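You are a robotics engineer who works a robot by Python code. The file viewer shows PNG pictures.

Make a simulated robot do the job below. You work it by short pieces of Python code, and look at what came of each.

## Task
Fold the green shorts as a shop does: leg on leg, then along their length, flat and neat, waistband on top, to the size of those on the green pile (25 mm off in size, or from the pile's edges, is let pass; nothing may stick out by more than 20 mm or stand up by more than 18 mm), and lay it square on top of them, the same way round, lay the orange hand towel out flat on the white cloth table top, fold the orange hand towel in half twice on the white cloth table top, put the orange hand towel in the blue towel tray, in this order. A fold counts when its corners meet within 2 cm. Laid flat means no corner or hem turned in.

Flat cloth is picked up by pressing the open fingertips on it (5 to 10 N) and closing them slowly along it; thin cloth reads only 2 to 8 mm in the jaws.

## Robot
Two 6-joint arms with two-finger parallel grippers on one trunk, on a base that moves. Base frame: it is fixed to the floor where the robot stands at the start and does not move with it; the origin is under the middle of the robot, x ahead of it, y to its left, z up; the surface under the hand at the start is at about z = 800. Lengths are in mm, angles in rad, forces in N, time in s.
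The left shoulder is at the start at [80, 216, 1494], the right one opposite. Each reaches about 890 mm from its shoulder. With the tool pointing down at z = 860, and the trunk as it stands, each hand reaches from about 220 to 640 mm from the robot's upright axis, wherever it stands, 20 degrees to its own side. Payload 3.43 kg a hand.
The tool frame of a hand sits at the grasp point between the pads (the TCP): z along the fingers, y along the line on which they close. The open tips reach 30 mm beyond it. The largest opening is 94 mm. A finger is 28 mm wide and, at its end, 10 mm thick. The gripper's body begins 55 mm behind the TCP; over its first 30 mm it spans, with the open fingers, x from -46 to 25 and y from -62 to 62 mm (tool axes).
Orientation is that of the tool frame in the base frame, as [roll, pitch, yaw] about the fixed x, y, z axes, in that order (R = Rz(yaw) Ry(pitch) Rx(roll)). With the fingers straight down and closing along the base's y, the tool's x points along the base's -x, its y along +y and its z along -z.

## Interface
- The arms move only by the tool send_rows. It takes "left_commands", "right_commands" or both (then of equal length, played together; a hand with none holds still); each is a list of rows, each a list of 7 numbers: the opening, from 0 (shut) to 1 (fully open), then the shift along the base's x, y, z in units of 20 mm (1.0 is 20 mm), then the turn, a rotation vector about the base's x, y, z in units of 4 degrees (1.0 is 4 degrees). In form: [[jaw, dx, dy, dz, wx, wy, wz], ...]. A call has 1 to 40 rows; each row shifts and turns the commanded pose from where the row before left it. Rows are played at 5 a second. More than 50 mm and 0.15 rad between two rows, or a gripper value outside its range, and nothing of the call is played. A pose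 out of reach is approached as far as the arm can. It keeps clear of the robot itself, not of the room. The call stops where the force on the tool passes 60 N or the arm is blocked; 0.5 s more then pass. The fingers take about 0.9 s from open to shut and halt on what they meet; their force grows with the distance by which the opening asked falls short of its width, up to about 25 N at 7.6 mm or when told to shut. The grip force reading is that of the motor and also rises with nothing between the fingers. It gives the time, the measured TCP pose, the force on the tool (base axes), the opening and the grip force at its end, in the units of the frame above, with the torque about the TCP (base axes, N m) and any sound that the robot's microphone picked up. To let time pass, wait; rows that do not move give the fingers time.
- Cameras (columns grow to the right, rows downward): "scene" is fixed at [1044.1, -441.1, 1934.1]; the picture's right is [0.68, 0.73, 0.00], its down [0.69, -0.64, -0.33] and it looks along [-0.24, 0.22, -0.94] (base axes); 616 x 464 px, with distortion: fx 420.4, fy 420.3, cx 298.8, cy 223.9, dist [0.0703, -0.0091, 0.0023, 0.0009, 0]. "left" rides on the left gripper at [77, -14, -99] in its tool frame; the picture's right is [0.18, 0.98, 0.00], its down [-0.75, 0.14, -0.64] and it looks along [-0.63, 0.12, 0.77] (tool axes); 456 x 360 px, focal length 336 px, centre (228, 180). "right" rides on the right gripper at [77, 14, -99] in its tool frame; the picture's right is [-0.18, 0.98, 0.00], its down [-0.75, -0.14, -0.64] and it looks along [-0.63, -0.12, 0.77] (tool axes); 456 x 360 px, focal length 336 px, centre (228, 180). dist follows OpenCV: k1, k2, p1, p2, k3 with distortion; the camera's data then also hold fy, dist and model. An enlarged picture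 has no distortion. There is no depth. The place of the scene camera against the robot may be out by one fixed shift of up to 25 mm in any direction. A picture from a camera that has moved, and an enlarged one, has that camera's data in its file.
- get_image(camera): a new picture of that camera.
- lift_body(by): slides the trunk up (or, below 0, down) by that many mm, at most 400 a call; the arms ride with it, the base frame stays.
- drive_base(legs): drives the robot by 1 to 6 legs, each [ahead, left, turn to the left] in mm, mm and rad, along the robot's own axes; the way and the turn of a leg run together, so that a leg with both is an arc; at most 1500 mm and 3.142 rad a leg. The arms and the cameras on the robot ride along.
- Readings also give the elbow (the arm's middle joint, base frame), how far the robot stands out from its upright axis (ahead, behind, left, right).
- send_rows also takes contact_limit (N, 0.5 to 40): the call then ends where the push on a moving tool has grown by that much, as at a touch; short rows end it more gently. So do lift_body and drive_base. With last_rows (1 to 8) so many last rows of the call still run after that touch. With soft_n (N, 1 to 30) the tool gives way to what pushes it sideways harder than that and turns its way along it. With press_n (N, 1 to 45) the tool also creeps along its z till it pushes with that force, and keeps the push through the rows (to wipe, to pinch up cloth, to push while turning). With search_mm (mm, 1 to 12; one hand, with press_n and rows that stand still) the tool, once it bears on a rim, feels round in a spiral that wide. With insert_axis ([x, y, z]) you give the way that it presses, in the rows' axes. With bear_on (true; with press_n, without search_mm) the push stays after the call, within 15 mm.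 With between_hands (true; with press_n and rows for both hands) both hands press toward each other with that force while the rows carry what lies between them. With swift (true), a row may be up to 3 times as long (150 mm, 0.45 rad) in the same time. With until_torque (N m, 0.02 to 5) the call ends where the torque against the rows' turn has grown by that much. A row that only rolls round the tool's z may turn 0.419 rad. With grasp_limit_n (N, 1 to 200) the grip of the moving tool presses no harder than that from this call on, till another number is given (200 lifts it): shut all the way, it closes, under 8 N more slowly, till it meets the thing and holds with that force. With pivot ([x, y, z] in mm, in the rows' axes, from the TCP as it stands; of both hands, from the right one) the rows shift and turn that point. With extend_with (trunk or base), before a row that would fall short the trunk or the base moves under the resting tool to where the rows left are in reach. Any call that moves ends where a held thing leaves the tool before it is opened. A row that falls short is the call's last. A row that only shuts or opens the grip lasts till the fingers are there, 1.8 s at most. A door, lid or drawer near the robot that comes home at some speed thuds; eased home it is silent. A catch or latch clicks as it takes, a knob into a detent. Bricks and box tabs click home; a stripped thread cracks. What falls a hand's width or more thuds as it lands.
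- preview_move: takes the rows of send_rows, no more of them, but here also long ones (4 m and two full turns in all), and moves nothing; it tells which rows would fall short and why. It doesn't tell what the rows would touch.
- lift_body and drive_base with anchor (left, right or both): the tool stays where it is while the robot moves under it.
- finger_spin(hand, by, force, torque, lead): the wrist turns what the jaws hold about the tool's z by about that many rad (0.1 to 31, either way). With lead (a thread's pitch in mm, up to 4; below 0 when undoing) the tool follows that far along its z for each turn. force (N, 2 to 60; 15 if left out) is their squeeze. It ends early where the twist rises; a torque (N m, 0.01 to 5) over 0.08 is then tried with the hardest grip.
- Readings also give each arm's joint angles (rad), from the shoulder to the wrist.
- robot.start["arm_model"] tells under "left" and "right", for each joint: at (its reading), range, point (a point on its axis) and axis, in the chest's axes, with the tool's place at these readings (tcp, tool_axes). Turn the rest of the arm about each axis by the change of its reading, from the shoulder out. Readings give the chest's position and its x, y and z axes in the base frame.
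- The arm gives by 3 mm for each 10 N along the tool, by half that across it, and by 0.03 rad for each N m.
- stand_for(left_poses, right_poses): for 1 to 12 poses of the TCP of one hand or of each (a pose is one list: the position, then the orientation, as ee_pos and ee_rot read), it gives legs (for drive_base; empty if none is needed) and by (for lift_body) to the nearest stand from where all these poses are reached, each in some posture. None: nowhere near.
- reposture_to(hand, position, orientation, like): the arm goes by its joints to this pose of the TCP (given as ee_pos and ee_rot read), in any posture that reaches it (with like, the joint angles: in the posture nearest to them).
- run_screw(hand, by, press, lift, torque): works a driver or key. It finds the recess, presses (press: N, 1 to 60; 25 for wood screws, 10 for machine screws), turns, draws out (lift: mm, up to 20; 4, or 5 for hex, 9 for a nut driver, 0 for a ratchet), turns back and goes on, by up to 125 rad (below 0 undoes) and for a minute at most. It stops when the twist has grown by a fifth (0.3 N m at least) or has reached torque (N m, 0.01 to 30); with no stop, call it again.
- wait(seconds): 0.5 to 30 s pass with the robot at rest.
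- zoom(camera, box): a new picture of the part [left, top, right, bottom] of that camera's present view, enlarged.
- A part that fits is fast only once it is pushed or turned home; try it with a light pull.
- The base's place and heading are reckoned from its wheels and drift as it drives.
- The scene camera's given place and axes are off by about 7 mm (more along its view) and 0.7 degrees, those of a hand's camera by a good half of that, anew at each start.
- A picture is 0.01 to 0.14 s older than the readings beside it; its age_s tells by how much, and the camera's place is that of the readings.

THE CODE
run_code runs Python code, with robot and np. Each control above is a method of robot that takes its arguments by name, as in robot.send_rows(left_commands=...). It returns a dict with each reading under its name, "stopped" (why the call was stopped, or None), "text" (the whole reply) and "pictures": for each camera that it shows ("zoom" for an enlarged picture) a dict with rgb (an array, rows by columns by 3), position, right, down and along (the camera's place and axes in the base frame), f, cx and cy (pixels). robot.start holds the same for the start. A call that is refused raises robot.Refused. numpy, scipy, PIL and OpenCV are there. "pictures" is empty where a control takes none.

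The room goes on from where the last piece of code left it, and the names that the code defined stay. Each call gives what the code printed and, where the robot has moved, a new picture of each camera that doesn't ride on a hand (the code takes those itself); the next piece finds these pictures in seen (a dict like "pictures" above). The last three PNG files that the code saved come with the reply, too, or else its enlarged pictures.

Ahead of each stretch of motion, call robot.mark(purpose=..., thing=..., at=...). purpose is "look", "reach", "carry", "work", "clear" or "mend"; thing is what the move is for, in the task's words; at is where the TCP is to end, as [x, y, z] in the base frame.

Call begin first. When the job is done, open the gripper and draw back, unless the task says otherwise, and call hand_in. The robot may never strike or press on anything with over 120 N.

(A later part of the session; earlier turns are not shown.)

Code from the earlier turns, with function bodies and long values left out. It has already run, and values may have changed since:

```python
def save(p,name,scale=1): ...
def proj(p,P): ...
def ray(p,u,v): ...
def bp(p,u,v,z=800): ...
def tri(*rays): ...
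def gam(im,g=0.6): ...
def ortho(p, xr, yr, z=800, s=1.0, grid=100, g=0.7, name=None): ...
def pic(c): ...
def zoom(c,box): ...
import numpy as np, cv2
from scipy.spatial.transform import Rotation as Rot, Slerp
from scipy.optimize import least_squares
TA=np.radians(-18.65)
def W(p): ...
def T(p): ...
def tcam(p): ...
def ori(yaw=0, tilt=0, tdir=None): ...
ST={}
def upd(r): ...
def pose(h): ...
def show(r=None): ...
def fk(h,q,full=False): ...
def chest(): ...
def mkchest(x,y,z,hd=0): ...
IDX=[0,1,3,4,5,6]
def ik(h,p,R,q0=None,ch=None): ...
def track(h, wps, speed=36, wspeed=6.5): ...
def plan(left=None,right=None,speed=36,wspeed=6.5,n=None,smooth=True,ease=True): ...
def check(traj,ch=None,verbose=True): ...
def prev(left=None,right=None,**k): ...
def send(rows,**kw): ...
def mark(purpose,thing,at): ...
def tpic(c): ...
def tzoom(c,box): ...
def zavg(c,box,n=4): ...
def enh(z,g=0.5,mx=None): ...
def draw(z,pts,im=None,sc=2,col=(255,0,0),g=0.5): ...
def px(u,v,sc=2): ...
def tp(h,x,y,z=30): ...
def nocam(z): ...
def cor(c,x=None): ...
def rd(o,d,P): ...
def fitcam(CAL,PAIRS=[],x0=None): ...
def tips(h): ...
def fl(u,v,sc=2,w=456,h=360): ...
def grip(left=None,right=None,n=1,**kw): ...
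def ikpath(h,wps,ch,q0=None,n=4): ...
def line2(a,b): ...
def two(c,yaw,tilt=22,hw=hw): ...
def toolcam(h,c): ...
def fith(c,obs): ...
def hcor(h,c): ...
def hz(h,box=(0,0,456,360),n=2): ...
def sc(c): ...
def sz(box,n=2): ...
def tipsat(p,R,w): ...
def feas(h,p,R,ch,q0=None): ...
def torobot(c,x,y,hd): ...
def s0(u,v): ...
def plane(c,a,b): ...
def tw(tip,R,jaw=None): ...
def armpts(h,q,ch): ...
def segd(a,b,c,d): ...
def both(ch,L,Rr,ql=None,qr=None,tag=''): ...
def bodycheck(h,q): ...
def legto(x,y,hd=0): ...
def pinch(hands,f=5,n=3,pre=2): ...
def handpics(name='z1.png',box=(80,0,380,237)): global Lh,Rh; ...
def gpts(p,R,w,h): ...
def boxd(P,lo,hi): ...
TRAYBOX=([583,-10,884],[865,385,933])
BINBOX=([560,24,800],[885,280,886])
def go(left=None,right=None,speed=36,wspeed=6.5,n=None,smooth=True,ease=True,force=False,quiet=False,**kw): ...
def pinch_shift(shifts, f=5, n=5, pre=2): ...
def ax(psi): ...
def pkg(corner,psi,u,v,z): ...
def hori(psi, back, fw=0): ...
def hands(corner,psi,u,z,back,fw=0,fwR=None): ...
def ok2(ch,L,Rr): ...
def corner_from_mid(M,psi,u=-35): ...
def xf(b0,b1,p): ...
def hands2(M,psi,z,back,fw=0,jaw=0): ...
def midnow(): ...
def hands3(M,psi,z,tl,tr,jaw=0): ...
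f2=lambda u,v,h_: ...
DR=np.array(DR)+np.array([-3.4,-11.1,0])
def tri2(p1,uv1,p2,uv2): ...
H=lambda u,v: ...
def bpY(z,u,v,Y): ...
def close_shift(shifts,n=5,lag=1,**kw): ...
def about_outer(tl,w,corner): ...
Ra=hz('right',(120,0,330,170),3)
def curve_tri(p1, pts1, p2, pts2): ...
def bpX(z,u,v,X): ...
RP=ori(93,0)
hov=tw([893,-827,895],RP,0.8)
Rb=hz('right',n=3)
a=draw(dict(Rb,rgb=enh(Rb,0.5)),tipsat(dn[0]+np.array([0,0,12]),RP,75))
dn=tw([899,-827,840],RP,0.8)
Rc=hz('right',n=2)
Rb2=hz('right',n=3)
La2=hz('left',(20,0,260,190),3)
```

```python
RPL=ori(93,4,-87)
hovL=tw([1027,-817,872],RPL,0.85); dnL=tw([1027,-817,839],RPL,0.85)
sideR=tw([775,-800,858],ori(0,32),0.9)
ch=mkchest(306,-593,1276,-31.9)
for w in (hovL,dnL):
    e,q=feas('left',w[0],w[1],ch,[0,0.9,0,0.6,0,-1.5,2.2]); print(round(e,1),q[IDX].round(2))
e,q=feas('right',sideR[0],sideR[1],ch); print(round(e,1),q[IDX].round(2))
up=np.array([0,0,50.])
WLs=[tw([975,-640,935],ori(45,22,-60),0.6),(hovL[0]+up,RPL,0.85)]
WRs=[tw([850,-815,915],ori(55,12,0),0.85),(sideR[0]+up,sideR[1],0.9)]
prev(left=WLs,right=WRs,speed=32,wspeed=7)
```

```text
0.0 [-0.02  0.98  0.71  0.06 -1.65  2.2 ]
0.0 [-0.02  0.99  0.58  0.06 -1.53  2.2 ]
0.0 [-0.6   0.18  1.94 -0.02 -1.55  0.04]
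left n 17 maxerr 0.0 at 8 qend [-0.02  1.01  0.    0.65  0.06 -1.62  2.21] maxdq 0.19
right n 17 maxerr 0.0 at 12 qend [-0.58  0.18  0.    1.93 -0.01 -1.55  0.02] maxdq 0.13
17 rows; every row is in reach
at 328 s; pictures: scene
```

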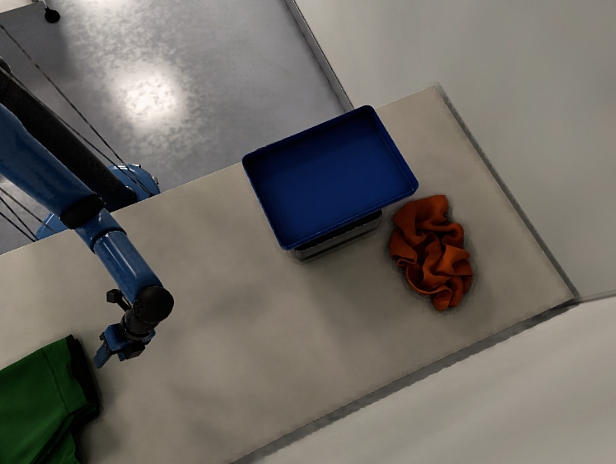

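```python
mark('reach','green shorts (cross fold)',hovL[0])
r=go(left=WLs,right=WRs,speed=32,wspeed=7,quiet=True)
r=upd(robot.lift_body(by=-50)); show(r)
Rs1=hz('right',n=3); save(enh(Rs1,0.45),'z3.png',2)
Lb=hz('left',n=2)
a=draw(dict(Lb,rgb=enh(Lb,0.5)),tipsat(dnL[0]+np.array([0,0,15]),RPL,80)); save(np.array(a),'z1.png',1)
```

```text
left [1027.6 -816.2  902.6] z [ 0.01 -0.07 -1.  ] yaw 93.1 w 80.4 gf 0.0 F [-0.6 -0.2  0.4] q [-0.024, 1.007, 0.0, 0.658, 0.058, -1.62, 2.213]
right [ 756.8 -798.7  884.3] z [ 0.54 -0.   -0.84] yaw -0.2 w 84.2 gf 0.1 F [-0.9 -0.   0.7] q [-0.59, 0.169, 0.0, 1.943, -0.017, -1.548, 0.031]
base [ 306. -593.] -31.9 chest z 1276.7 t 333.8
at 334 s; pictures: scene, z3.png, z1.png
```

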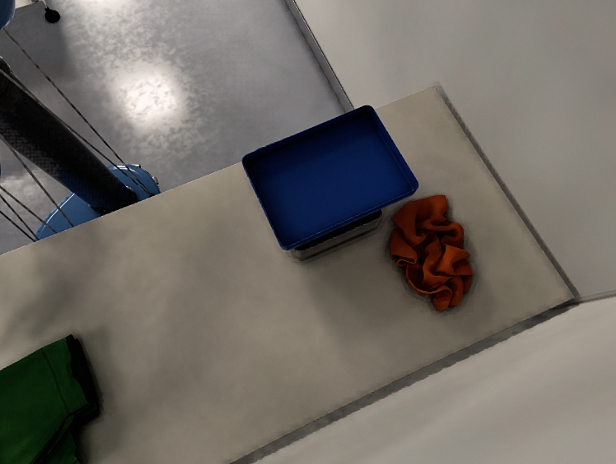

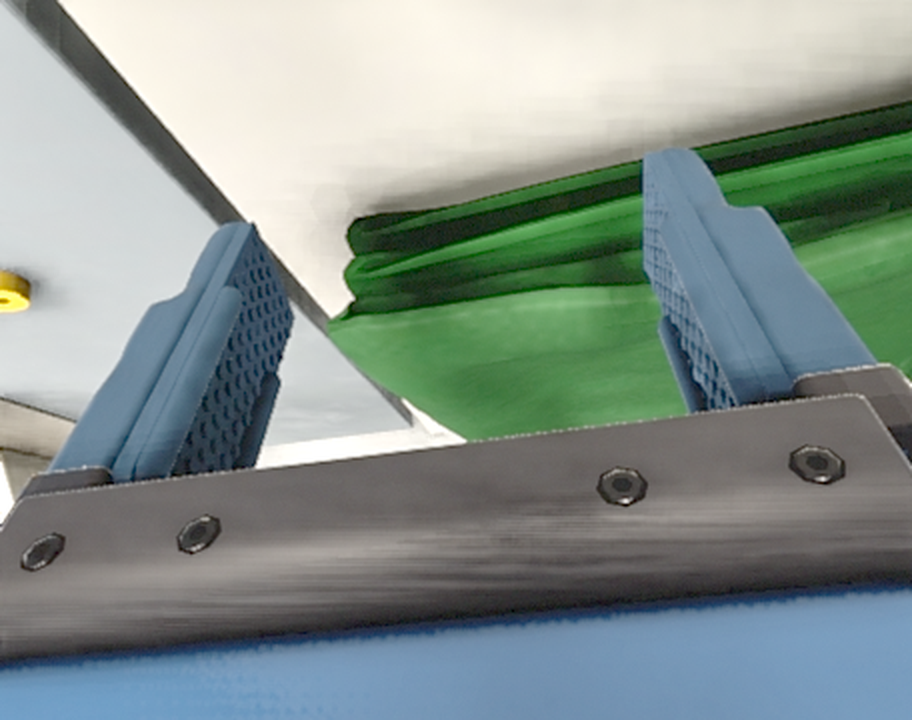

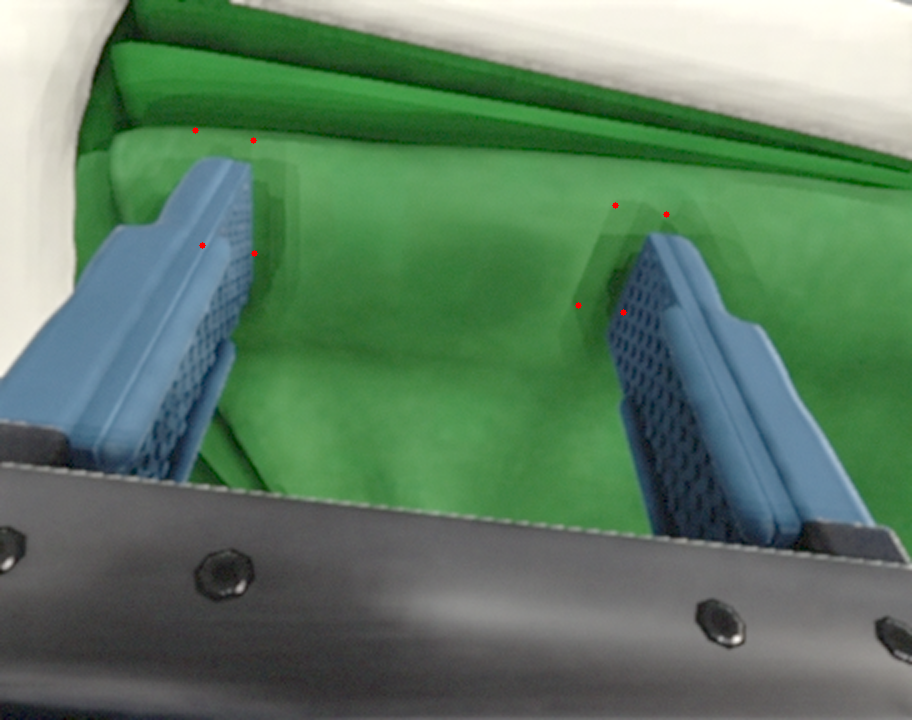

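```python
RPL=ori(98,3,-82)
dnL=tw([1027,-816,838],RPL,0.85)
mark('work','green shorts (smooth the fold)',dnL[0])
r=go(left=[dnL],speed=9,contact_limit=12)
Lc=hz('left',n=2); save(enh(Lc,0.45),'z2.png',1.5)
mark('clear','green shorts',hovL[0])
r=go(left=[tw([1020,-812,885],ori(95,4,-85),0.85)],speed=24)
Rs2=hz('right',n=3); save(enh(Rs2,0.45),'z3.png',2)
Lb2=hz('left',n=2); save(enh(Lb2,0.45),'z1.png',2)
```

```text
left [1029.4 -814.1  871.6] z [ 0.01 -0.05 -1.  ] yaw 97.8 w 80.3 gf 0.1 F [1.1 0.6 7.4] q [-0.028, 1.042, 0.0, 0.489, 0.04, -1.492, 2.293]
right [ 756.2 -798.5  884.3] z [ 0.53 -0.   -0.85] yaw -0.2 w 84.2 gf 0.1 F [ 0.4 -0.7  0.2] q [-0.59, 0.169, 0.0, 1.941, -0.017, -1.546, 0.031]
base [ 306. -593.] -31.9 chest z 1276.0 t 335.6
left [1017.  -810.5  909.1] z [-0.   -0.07 -1.  ] yaw 95.4 w 80.4 gf 0.0 F [ 0.5 -0.5 -0.2] q [-0.028, 0.949, 0.0, 0.796, 0.056, -1.707, 2.262]
right [ 757.5 -798.6  882.1] z [ 0.53 -0.   -0.85] yaw -0.2 w 84.2 gf 0.0 F [ 0.2  0.1 -0.6] q [-0.59, 0.169, 0.0, 1.943, -0.017, -1.548, 0.031]
base [ 306. -593.] -31.9 chest z 1276.6 t 336.6
at 337 s; pictures: scene, z2.png, z3.png, z1.png
```

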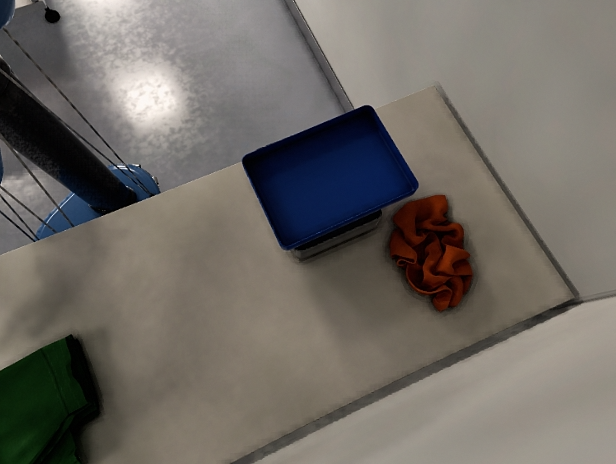

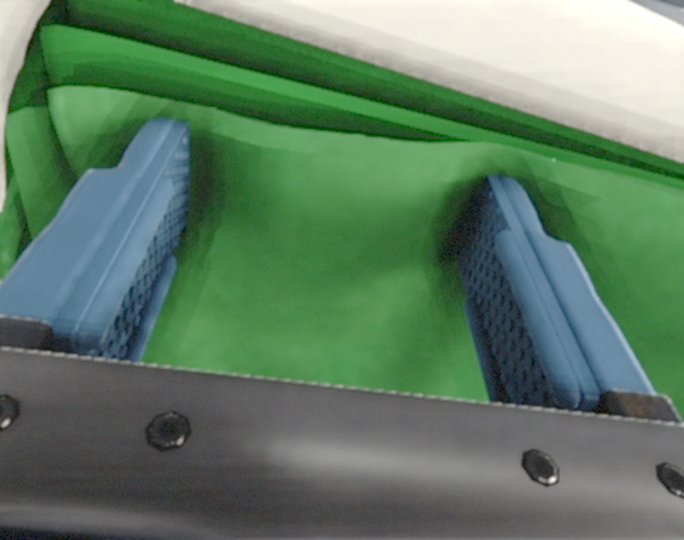

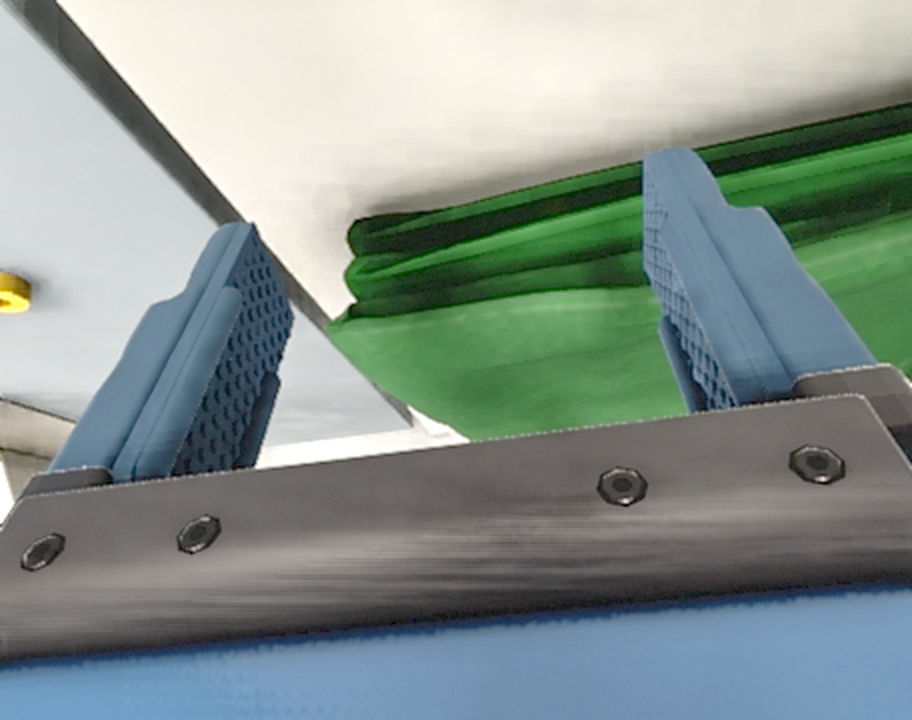

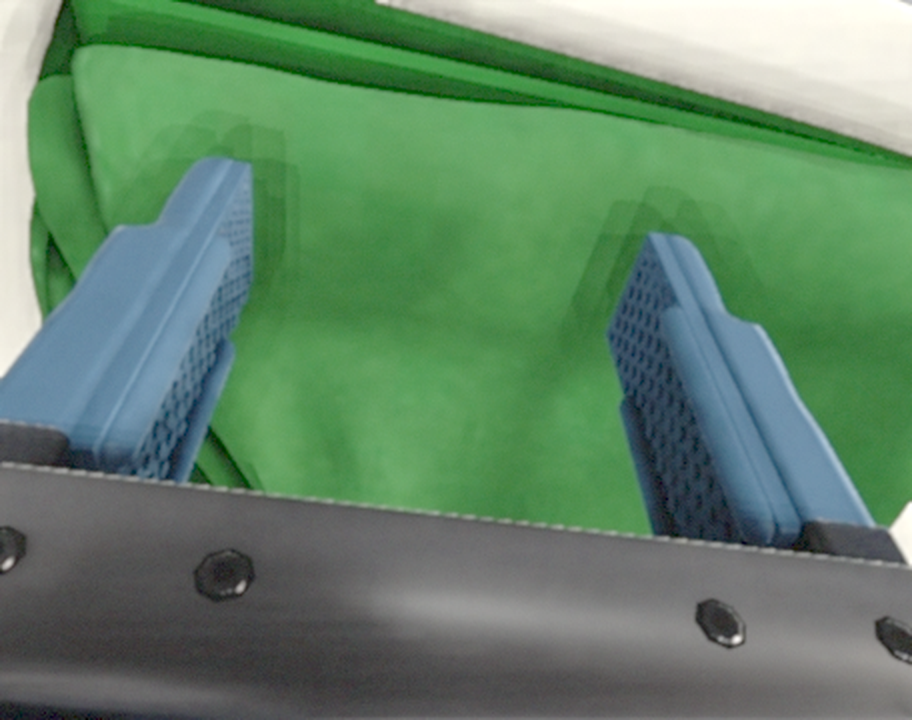

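```python
zt=sz((375,180,495,320),4); save(enh(zt,0.55),'z1.png',2)
ortho(dict(zt,rgb=enh(zt,0.55)),(830,1200),(220,560),825,2.6,grid=50,g=1,name='o.png')
zt2=sz((385,185,475,255),4); save(enh(zt2,0.5),'z2.png',2)
```

```text
at 337 s; pictures: z1.png, o.png, z2.png
```

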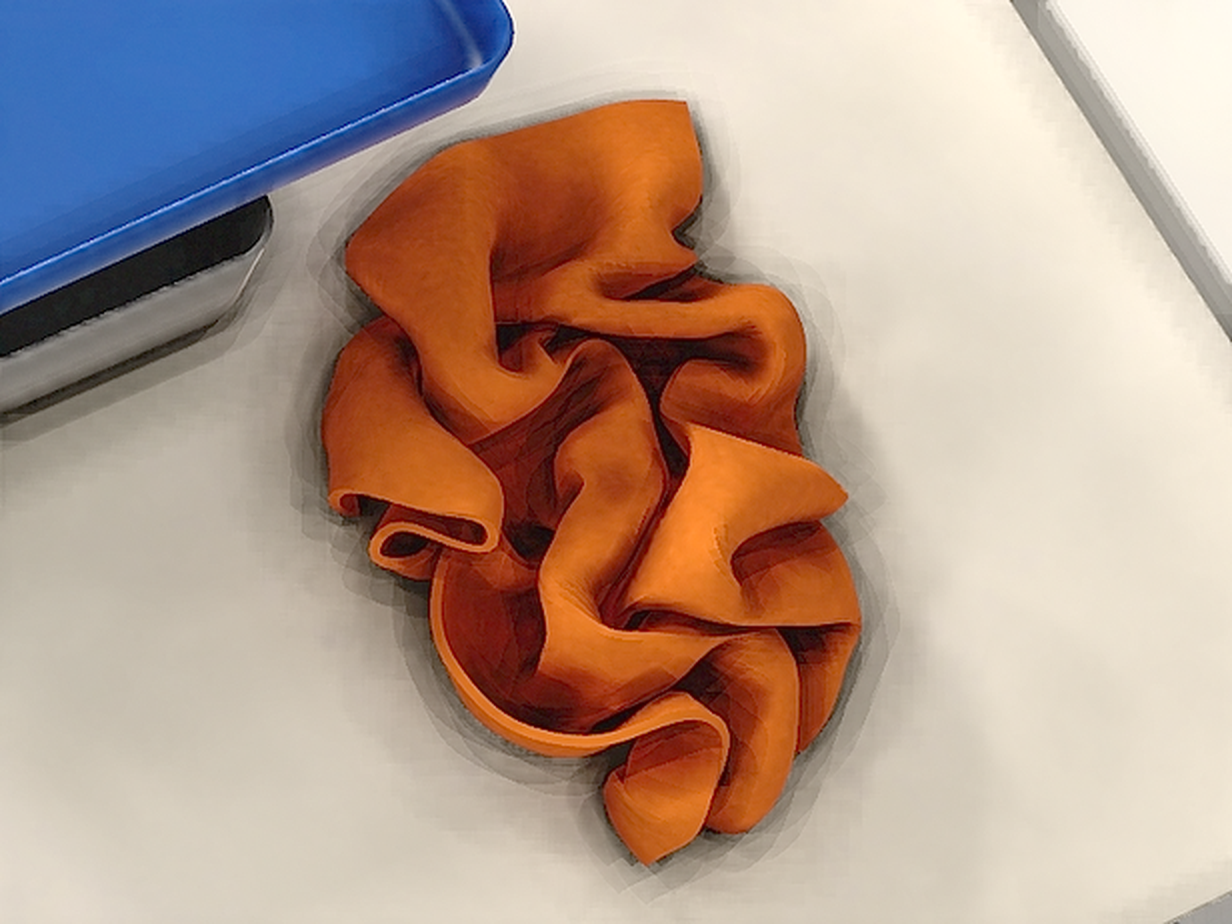

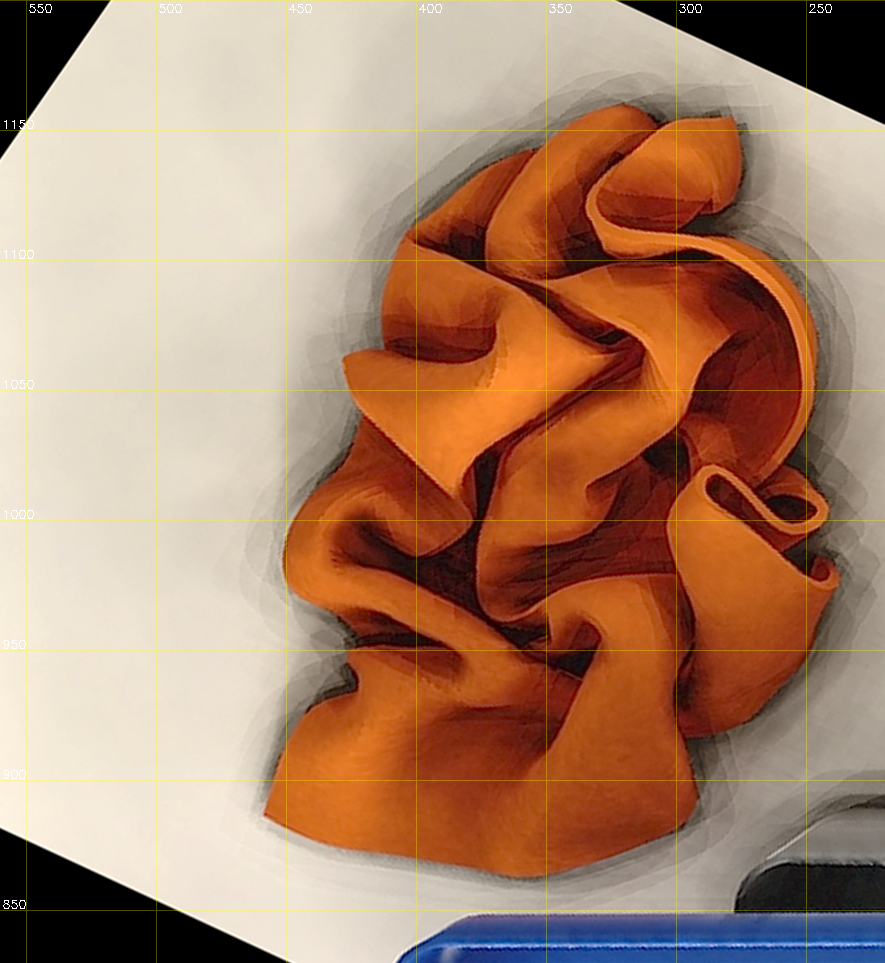

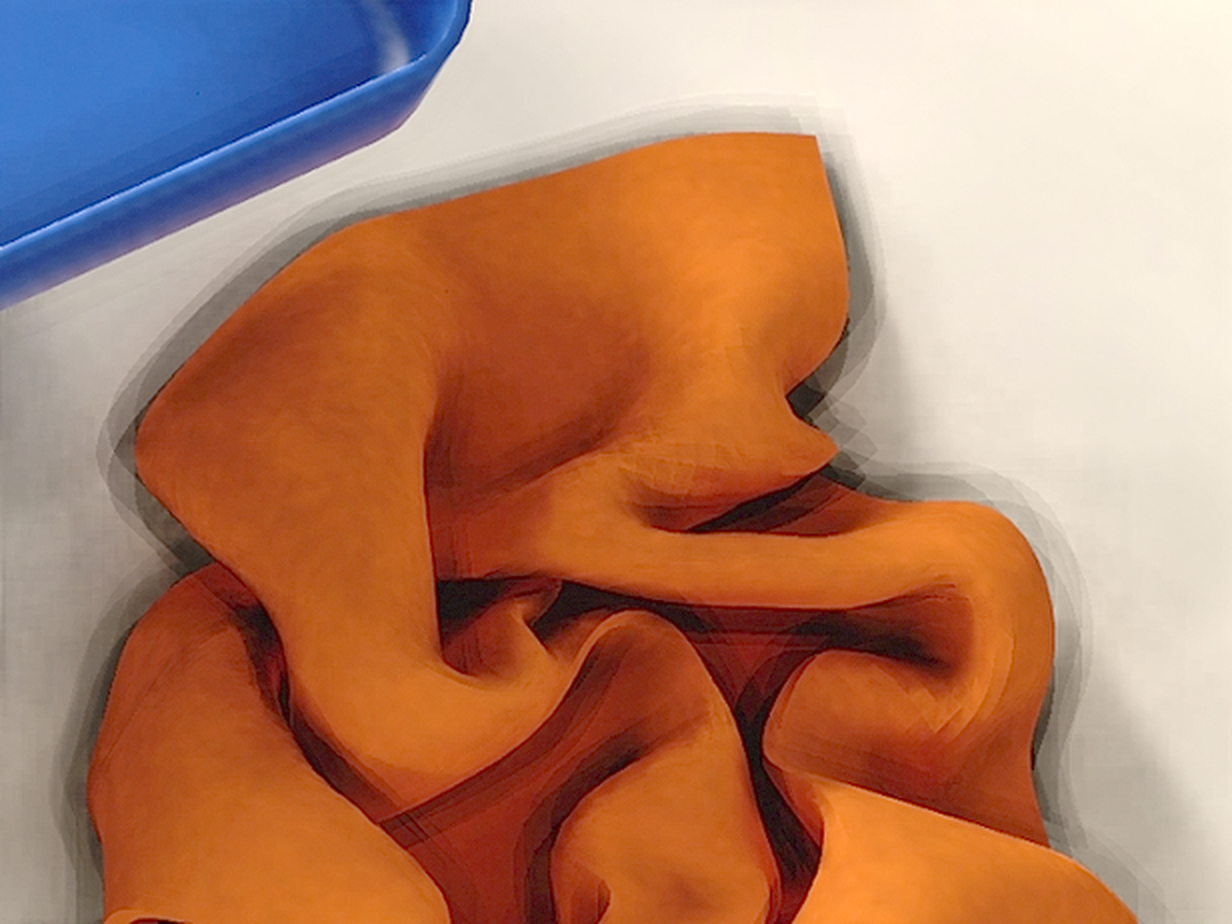

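```python
w4=tw([945,-520,880],ori(-12,52,-100),0.45)
wR=tw([790,-790,915],ori(-25,25),0.5)
WLs=[tw([1000,-690,915],ori(50,22,-75),0.6),w4]
prev(left=WLs,right=[wR],speed=34,wspeed=7)
mark('clear','green shorts',w4[0])
r=go(left=WLs,right=[wR],speed=34,wspeed=7)
La3=hz('left',n=3); save(enh(La3,0.45),'z1.png',2)
```

```text
left n 18 maxerr 12.3 at 18 qend [ 0.77  0.42  0.    1.45  0.98 -2.01 -0.02] maxdq 0.15
right n 18 maxerr 0.0 at 17 qend [-0.7   0.4   0.    1.85 -0.24 -1.87  0.46] maxdq 0.03
18 rows; left hand would fall short: row 17, 18 (row 17: joint 5 at its end (1 is at the shoulder); short by 15.0 mm and 0.087 rad; the last pose is in reach with the trunk moved by 50.0 mm; with extend_with the robot looks for a place from which the rows are in reach)
left n 18 maxerr 12.3 at 18 qend [ 0.77  0.42  0.    1.45  0.98 -2.01 -0.02] maxdq 0.15
right n 18 maxerr 0.0 at 17 qend [-0.7   0.4   0.    1.85 -0.24 -1.87  0.46] maxdq 0.03
Traceback (most recent call last):
  File "code152", line 6, in <module>
    r=go(left=WLs,right=[wR],speed=34,wspeed=7)
  File "code73", line 7, in go
    check(traj); raise RuntimeError('nothing moved: '+t[:700])
                 ^^^^^^^^^^^^^^^^^^^^^^^^^^^^^^^^^^^^^^^^^^^^^
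RuntimeError: nothing moved: left hand would fall short: row 17, 18 (row 17: joint 5 at its end (1 is at the shoulder); short by 15.0 mm and 0.087 rad; the last pose is in reach with the trunk moved by 50.0 mm; with extend_with the robot looks for a place from which the rows are in reach)
at 337 s; pictures: scene
```

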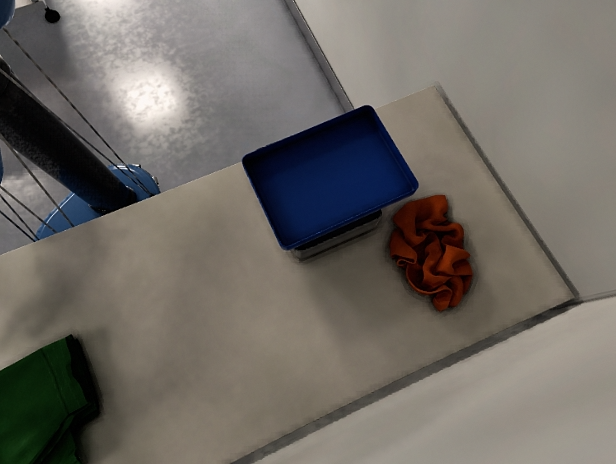

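```python
mark('clear','green shorts',w4[0])
r=upd(robot.lift_body(by=100))
w4=tw([930,-515,885],ori(-10,52,-98),0.45)
wR=tw([790,-790,985],ori(-25,25),0.5)
WLs=[tw([985,-650,945],ori(40,28,-80),0.6),w4]
prev(left=WLs,right=[wR],speed=34,wspeed=7)
r=go(left=WLs,right=[wR],speed=34,wspeed=7)
La3=hz('left',n=3); save(enh(La3,0.45),'z1.png',2)
```

```text
left n 18 maxerr 0.0 at 14 qend [ 0.8   0.36  0.    1.27  0.89 -1.9  -0.23] maxdq 0.17
right n 18 maxerr 0.0 at 10 qend [-0.7   0.36  0.    1.81 -0.24 -1.79  0.48] maxdq 0.03
18 rows; every row is in reach
left [ 934.7 -492.3  904.6] z [-0.12 -0.78 -0.61] yaw -12.0 w 43.0 gf 0.0 F [-0.1  0.1 -0.3] q [0.798, 0.37, 0.0, 1.248, 0.89, -1.904, -0.243]
right [ 779.7 -784.8 1012.5] z [ 0.38 -0.18 -0.91] yaw -25.0 w 47.5 gf 0.0 F [ 0.7 -0.8  0.8] q [-0.702, 0.365, 0.0, 1.808, -0.246, -1.796, 0.476]
base [ 306. -593.] -31.9 chest z 1375.1 t 342.5
at 343 s; pictures: scene, z1.png
```

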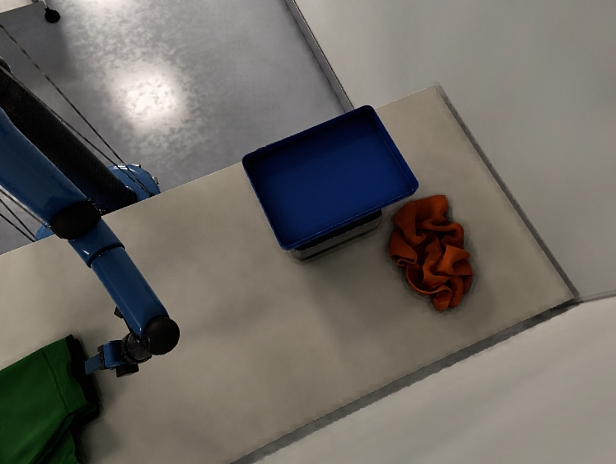

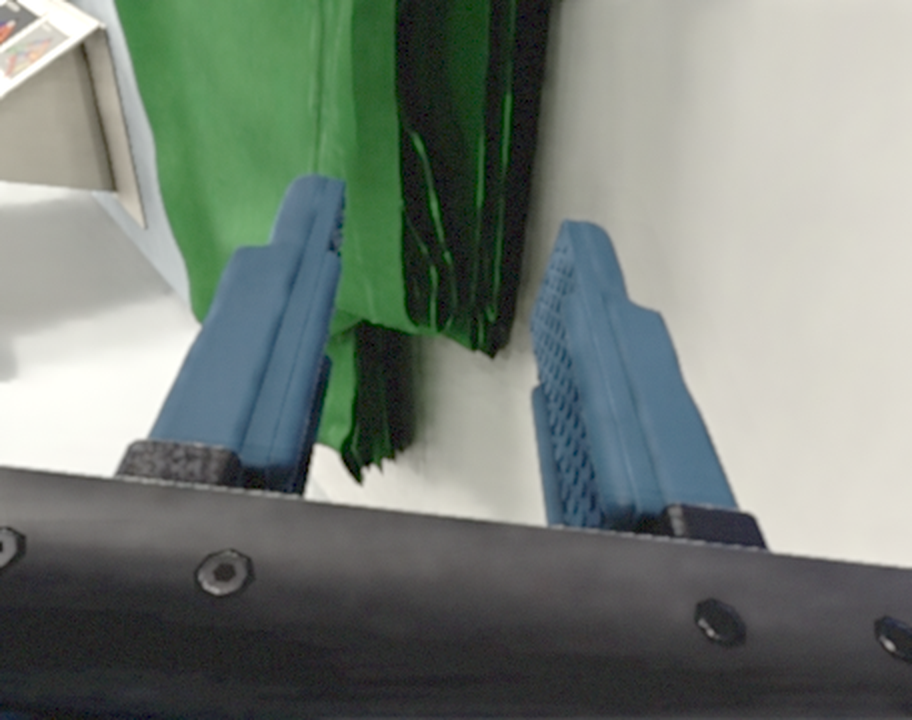

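```python
for Y in (-800,-820): print(Y,[bpY(La3,u/2,v/2,Y) for u,v in ((119,2),(135,70),(155,140),(165,200),(185,260),(192,315))])
print(La3['position'])
print('band',[bpY(La3,u/2,v/2,Y) for (u,v),Y in (((397,5),-586),((400,130),-584),((403,220),-572),((407,320),-566))])
```

```text
-800 [array([ 913.6, -800. ,  862.7]), array([ 944.4, -800. ,  861.4]), array([ 979.9, -800. ,  858.1]), array([1013.4, -800. ,  858.8]), array([1051.7, -800. ,  853.8]), array([1089.1, -800. ,  855.6])]
-820 [array([ 915.8, -820. ,  857.6]), array([ 948.1, -820. ,  856.2]), array([ 985.5, -820. ,  852.7]), array([1020.7, -820. ,  853.4]), array([1061. , -820. ,  848.2]), array([1100.4, -820. ,  850.1])]
[ 871.33712999 -412.91695963  962.72206744]
band [array([ 892. , -586. ,  845.9]), array([ 925.1, -584. ,  845.9]), array([ 948.1, -572. ,  852.7]), array([ 979.4, -566. ,  854.9])]
at 343 s; pictures: none, as the robot has not moved
```

```python
def rel(w,Bfrom,Bto):
    # waypoint given for the robot standing at Bfrom -> the same arm pose with the robot at Bto
    Rz_=Rot.from_euler('z',Bto[2]-Bfrom[2],degrees=True).as_matrix()
    p=Rz_@(np.array(w[0])-np.array([Bfrom[0],Bfrom[1],0]))+np.array([Bto[0],Bto[1],0])
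    return (p,Rz_@w[1],w[2])
def basenow():
    b=ST['robot x, y, heading']; c=T([b[0],b[1],0]); return (c[0],c[1],np.degrees(b[2]-TA))
def legs(pts):
    out=[]; cur=basenow()
    for (x,y,hd) in pts:
        h=np.radians(cur[2]); dt=np.radians(hd)-h
        d=Rot.from_euler('z',-h-dt/2).as_matrix()@np.array([x-cur[0],y-cur[1],0])/np.sinc(dt/2/np.pi)
        out.append([float(d[0]),float(d[1]),float(dt)]); cur=(x,y,hd)
    return out
BT=(305,255,0)
aL=tw([868,462,985],ori(25,20,0),0.45); aR=tw([950,150,985],ori(80,14,15),0.45)
wl_,wr_=rel(aL,BT,basenow()),rel(aR,BT,basenow())
print(wl_[0].round(),wr_[0].round())
prev(left=[tw([930,-545,945],ori(-8,30,-75),0.45),wl_],right=[wr_])
```

```text
[ 884. -710. 1013.] [  791. -1021.  1014.]
left n 13 maxerr 0.0 at 10 qend [-0.04  0.28  0.    1.96 -0.01 -1.89  0.47] maxdq 0.13
right n 13 maxerr 0.0 at 6 qend [-0.17  0.57  0.    1.51  0.02 -1.84 -1.22] maxdq 0.15
13 rows; every row is in reach
at 343 s; pictures: scene
```

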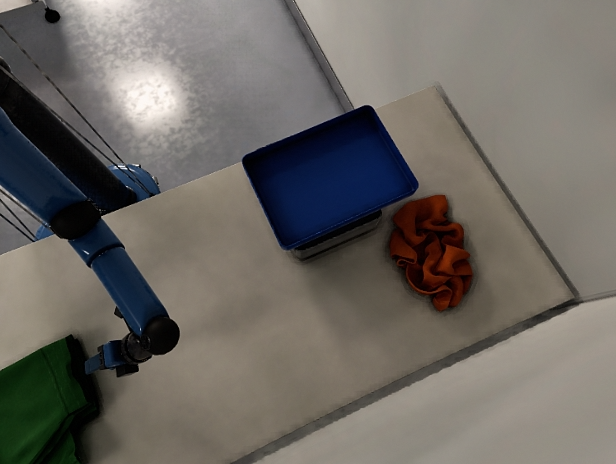

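```python
aR0=tw([880,235,990],ori(45,18,5),0.45)
wr_=rel(aR0,BT,basenow()); print(wr_[0].round())
mark('reach','orange hand towel',aL[0])
r=go(left=[tw([930,-545,945],ori(-8,30,-75),0.45),wl_],right=[wr_],quiet=True)
r=upd(robot.drive_base(legs=legs([(283,-380,0),(300,225,0)]))); show(r)
Lh=hz('left',n=3); Rh=hz('right',n=3)
save(np.hstack([enh(Lh,0.6),enh(Rh,0.6)]),'z1.png',1.5)
zl=sz((300,100,520,340)); 
a=draw(dict(zl,rgb=enh(zl,0.6)),list(tips('left'))+list(tips('right'))); save(np.array(a),'z2.png',1)
```

```text
[ 775. -910. 1019.]
left [ 843.7  453.4 1013.2] z [ 0.34  0.02 -0.94] yaw 25.1 w 43.0 gf 0.2 F [ 0.  -0.4  0.4] q [-0.04, 0.276, 0.0, 1.972, -0.021, -1.901, 0.471]
right [ 863.4  225.8 1017.7] z [ 0.31  0.04 -0.95] yaw 44.7 w 42.2 gf 0.1 F [-0.   0.1  0.3] q [-0.403, 0.426, 0.0, 1.759, -0.096, -1.883, -0.428]
base [293. 245.] 1.0 chest z 1374.6 t 350.8
at 351 s; pictures: scene, z1.png, z2.png
```

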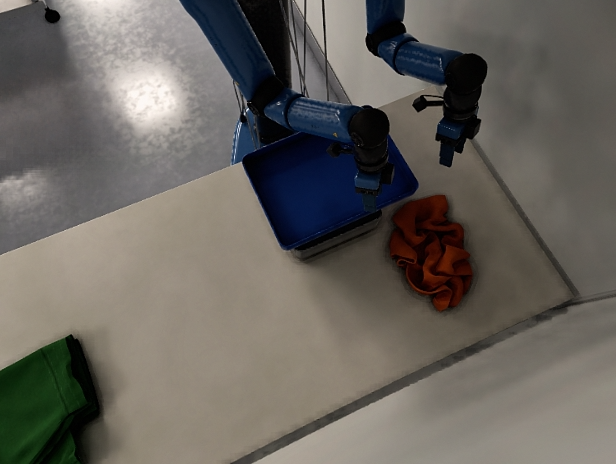

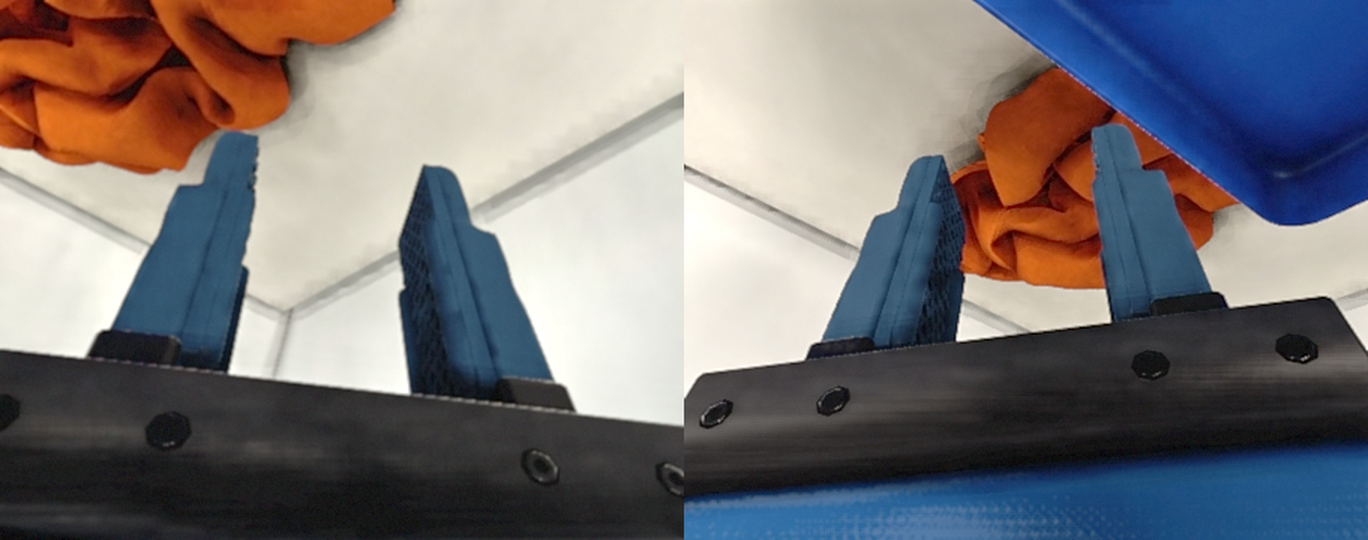

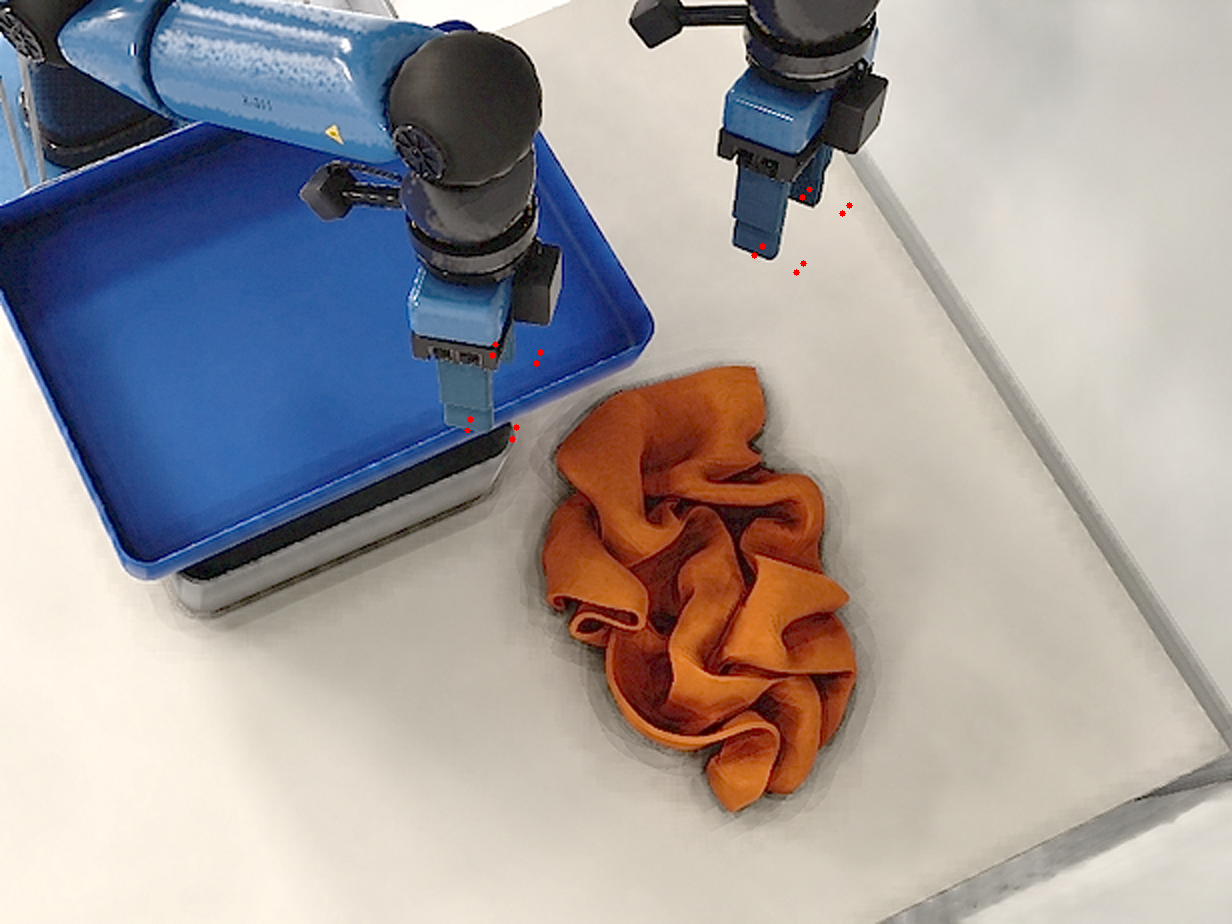

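```python
def refit(z,pts,uvs):
    global DR
    pts=np.array(pts,float); uvs=np.array(uvs,float)/2
    f=lambda d:(proj(z,pts-np.array([d[0],d[1],0]))-uvs).ravel()
    s=least_squares(f,[0,0]); DR=DR+np.array([s.x[0],s.x[1],0]); print('shift',s.x.round(1),'DR',DR.round(1),'res',np.round(s.fun,1))
tl_,tr_=np.array(tips('left')),np.array(tips('right'))
print(np.round(proj(zl,tl_)*2),np.round(proj(zl,tr_)*2))
```

```text
[[802. 262.]
 [795. 271.]
 [761. 245.]
 [754. 254.]
 [842. 213.]
 [849. 204.]
 [801. 197.]
 [808. 188.]] [[515. 427.]
 [512. 439.]
 [470. 418.]
 [466. 430.]
 [536. 363.]
 [539. 351.]
 [491. 355.]
 [495. 344.]]
at 351 s; pictures: none, as the robot has not moved
```

```python
refit(zl,[tl_[1],tl_[3],tr_[1],tr_[3]],[(775,262),(733,246),(491,434),(445,425)])
zt=sz((375,180,495,320),3)
f2z=lambda z,u,v,h_: bp(z,u/2,v/2,h_).round()
print('A',f2z(zt,688,101,803),'edges',f2z(zt,620,102,803),f2z(zt,700,190,803),'C?',f2z(zt,345,510,810),'B',f2z(zt,650,865,805))
```

```text
shift [9.2 9.4] DR [11.3 -6.7  0. ] res [-0.3  1.4  0.3  1.  -0.2 -1.2  0.2 -1. ]
A [891. 480. 803.] edges [880. 454. 803.] [929. 464. 803.] C? [990. 256. 810.] B [1165.  296.  805.]
at 351 s; pictures: 884_zoom.png, 885_zoom.png, 886_zoom.png
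```

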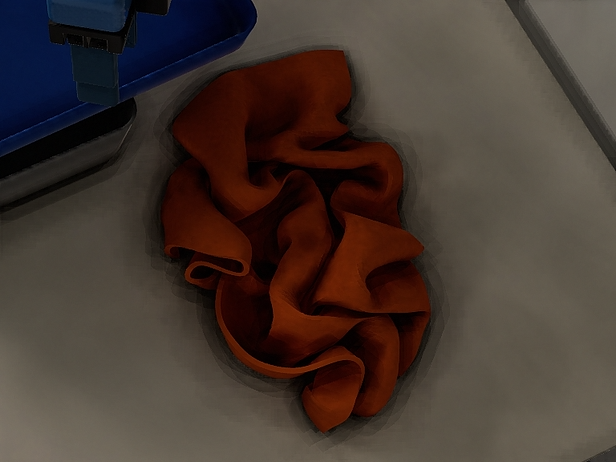

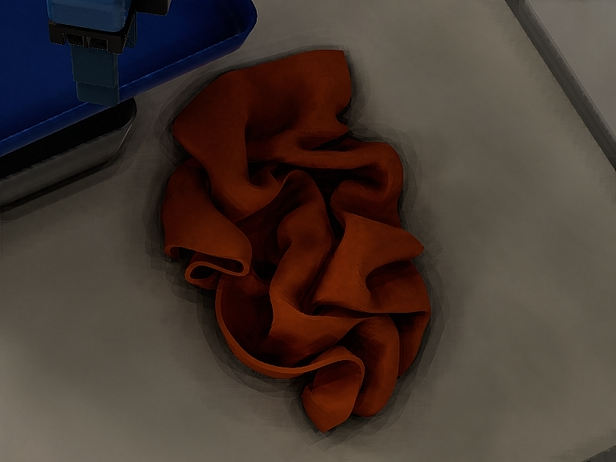

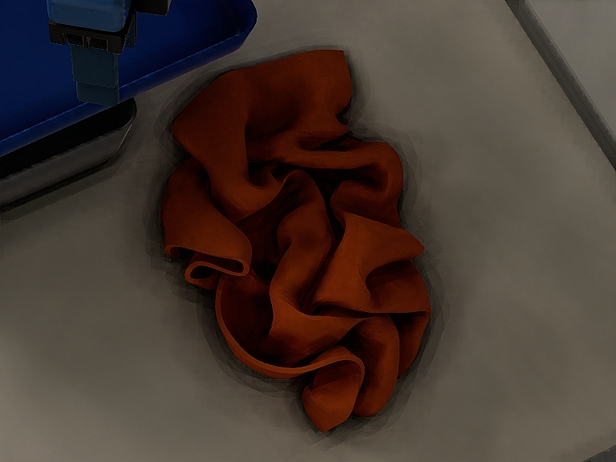

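```python
print(TRAYBOX,BINBOX)
RA=ori(12,6,-70)
hA=tw([897,468,850],RA,0.45); gA=tw([897,468,801],RA,0.45)
hC=tw([968,195,868],ori(88,14,70),0.6)
for h,w in (('left',hA),('left',gA),('right',hC)):
    e,q=feas(h,w[0],w[1],chest(),ST[h+'_joint angles']); G=gpts(w[0],w[1],45,h)
    print(round(e,1),q[IDX].round(2),boxd(G,*TRAYBOX),boxd(G,*BINBOX))
WLs=[tw([885,475,930],ori(18,12,-10),0.45),hA]; WRs=[tw([950,200,960],ori(75,14,30),0.55),hC]
rows,traj=plan(WLs,WRs,30,6.5,None,True,True)
print(type(traj), [ (k,len(v)) for k,v in traj.items()] if isinstance(traj,dict) else len(traj))
prev(left=WLs,right=WRs,speed=30)
```

```text
([583, -10, 884], [865, 385, 933]) ([560, 24, 800], [885, 280, 886])
0.0 [ 0.04  0.49  1.24  0.1  -1.69  0.16] 31.974545692817262 141.7379720407874
0.0 [ 0.04  0.49  1.07  0.1  -1.54  0.15] 31.061040917743295 130.9236142961919
0.0 [-0.18  0.72  0.88  0.21 -1.47 -1.35] 34.308579958551995 41.6399053474081
<class 'dict'> [('left', 2), ('right', 2)]
left n 10 maxerr 0.0 at 7 qend [ 0.04  0.49  0.    1.24  0.1  -1.69  0.16] maxdq 0.11
right n 10 maxerr 0.0 at 6 qend [-0.18  0.72  0.    0.88  0.21 -1.47 -1.35] maxdq 0.13
10 rows; every row is in reach
at 351 s; pictures: scene
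```

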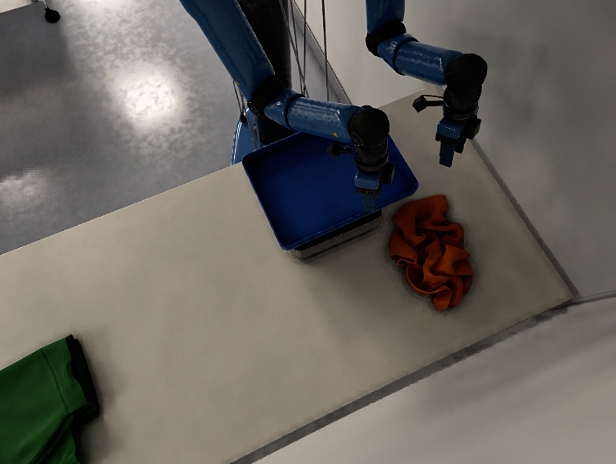

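```python
print([type(x) for x in traj['left']], [len(x) for x in traj['left']])
def clear_path(traj,boxes=None,w=50):
    out={}
    for h,(P,Rs) in traj.items():
        ds=[]
        for p,R in zip(P,Rs):
            R=R.as_matrix() if hasattr(R,'as_matrix') else R
            G=gpts(np.array(p),R,w,h); ds.append(min(boxd(G,*b) for b in (boxes or (TRAYBOX,BINBOX))))
        out[h]=np.round(ds)
    return out
cl=clear_path(traj); print(cl)
assert min(min(v) for v in cl.values())>15
mark('reach','orange hand towel',hA[0])
r=go(left=WLs,right=WRs,speed=30)
Lh=hz('left',n=3); Rh=hz('right',n=3)
save(enh(Lh,0.6),'z1.png',2); save(enh(Rh,0.55),'z2.png',2)
```

```text
[<class 'numpy.ndarray'>, <class 'numpy.ndarray'>] [11, 11]
{'left': array([61., 58., 53., 49., 49., 51., 50., 48., 44., 34., 32.]), 'right': array([46., 43., 39., 34., 36., 43., 48., 45., 41., 35., 34.])}
left [898.1 470.  879. ] z [ 0.04 -0.1  -0.99] yaw 11.9 w 43.0 gf 0.0 F [-0.1  0.2  0.2] q [0.038, 0.49, 0.0, 1.229, 0.101, -1.689, 0.164]
right [967.1 189.  897.9] z [ 0.08  0.23 -0.97] yaw 87.5 w 56.2 gf 0.0 F [ 0.1 -0.2  0.5] q [-0.176, 0.723, 0.0, 0.869, 0.208, -1.468, -1.349]
base [293. 245.] 1.0 chest z 1375.7 t 353.9
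at 354 s; pictures: scene, z1.png, z2.png
```

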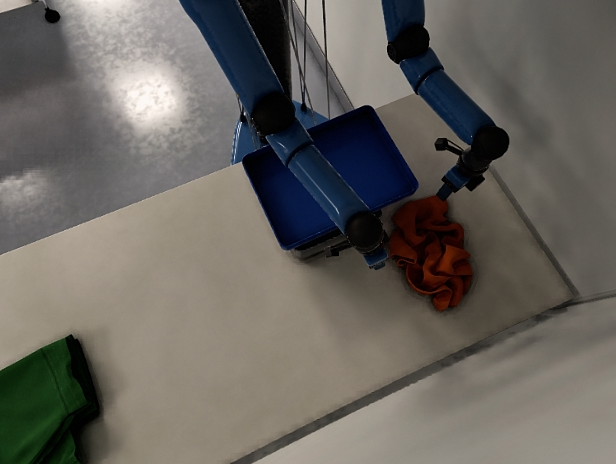

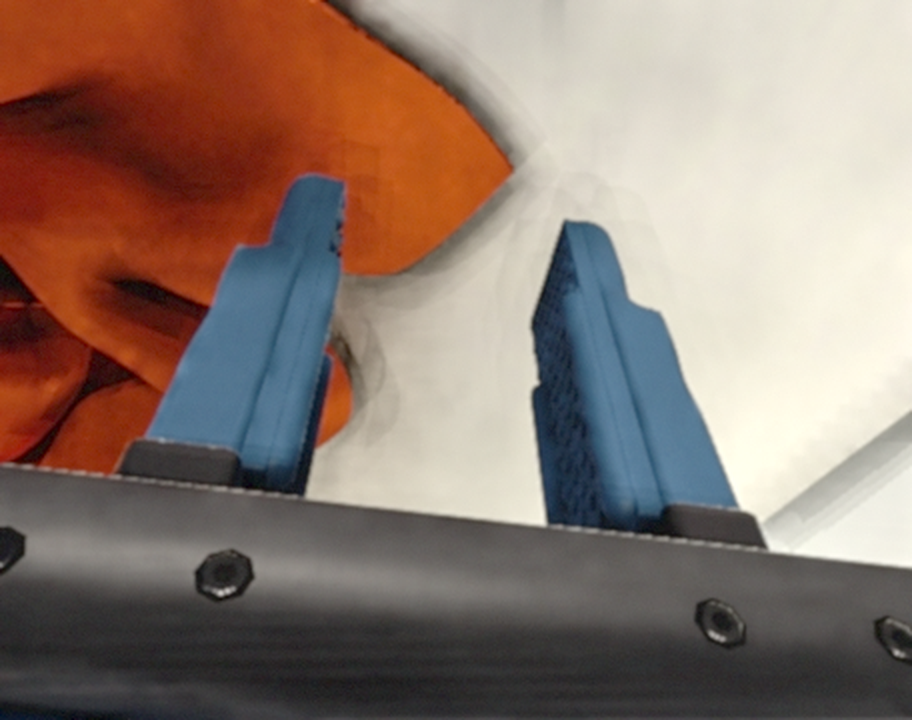

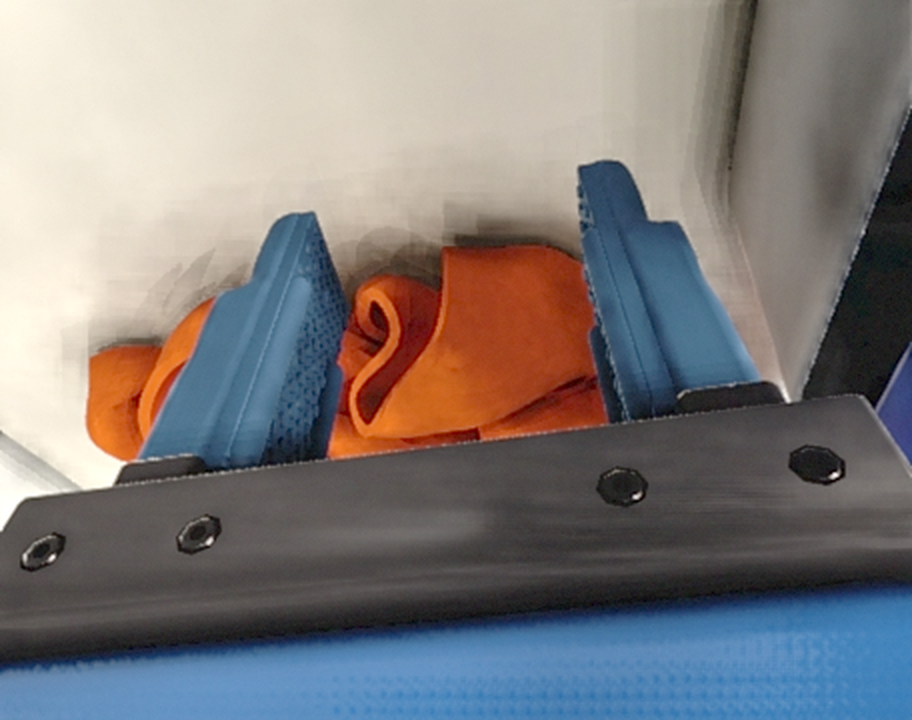

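```python
Rz1=hz('right',(160,95,320,225),4); save(enh(Rz1,0.5),'z1.png',2)
zc1=sz((383,230,433,285),4); save(enh(zc1,0.5),'z2.png',2)
print('A by hand',[f2z(Lh,u,v,804) for u,v in ((513,170),(460,100),(330,3),(400,272))])
print(Rh['position'])
```

```text
A by hand [array([892., 480., 804.]), array([881., 461., 804.]), array([874., 426., 804.]), array([934., 464., 804.])]
[944.49667789  93.75021663 981.32197692]
at 354 s; pictures: z1.png, z2.png
```

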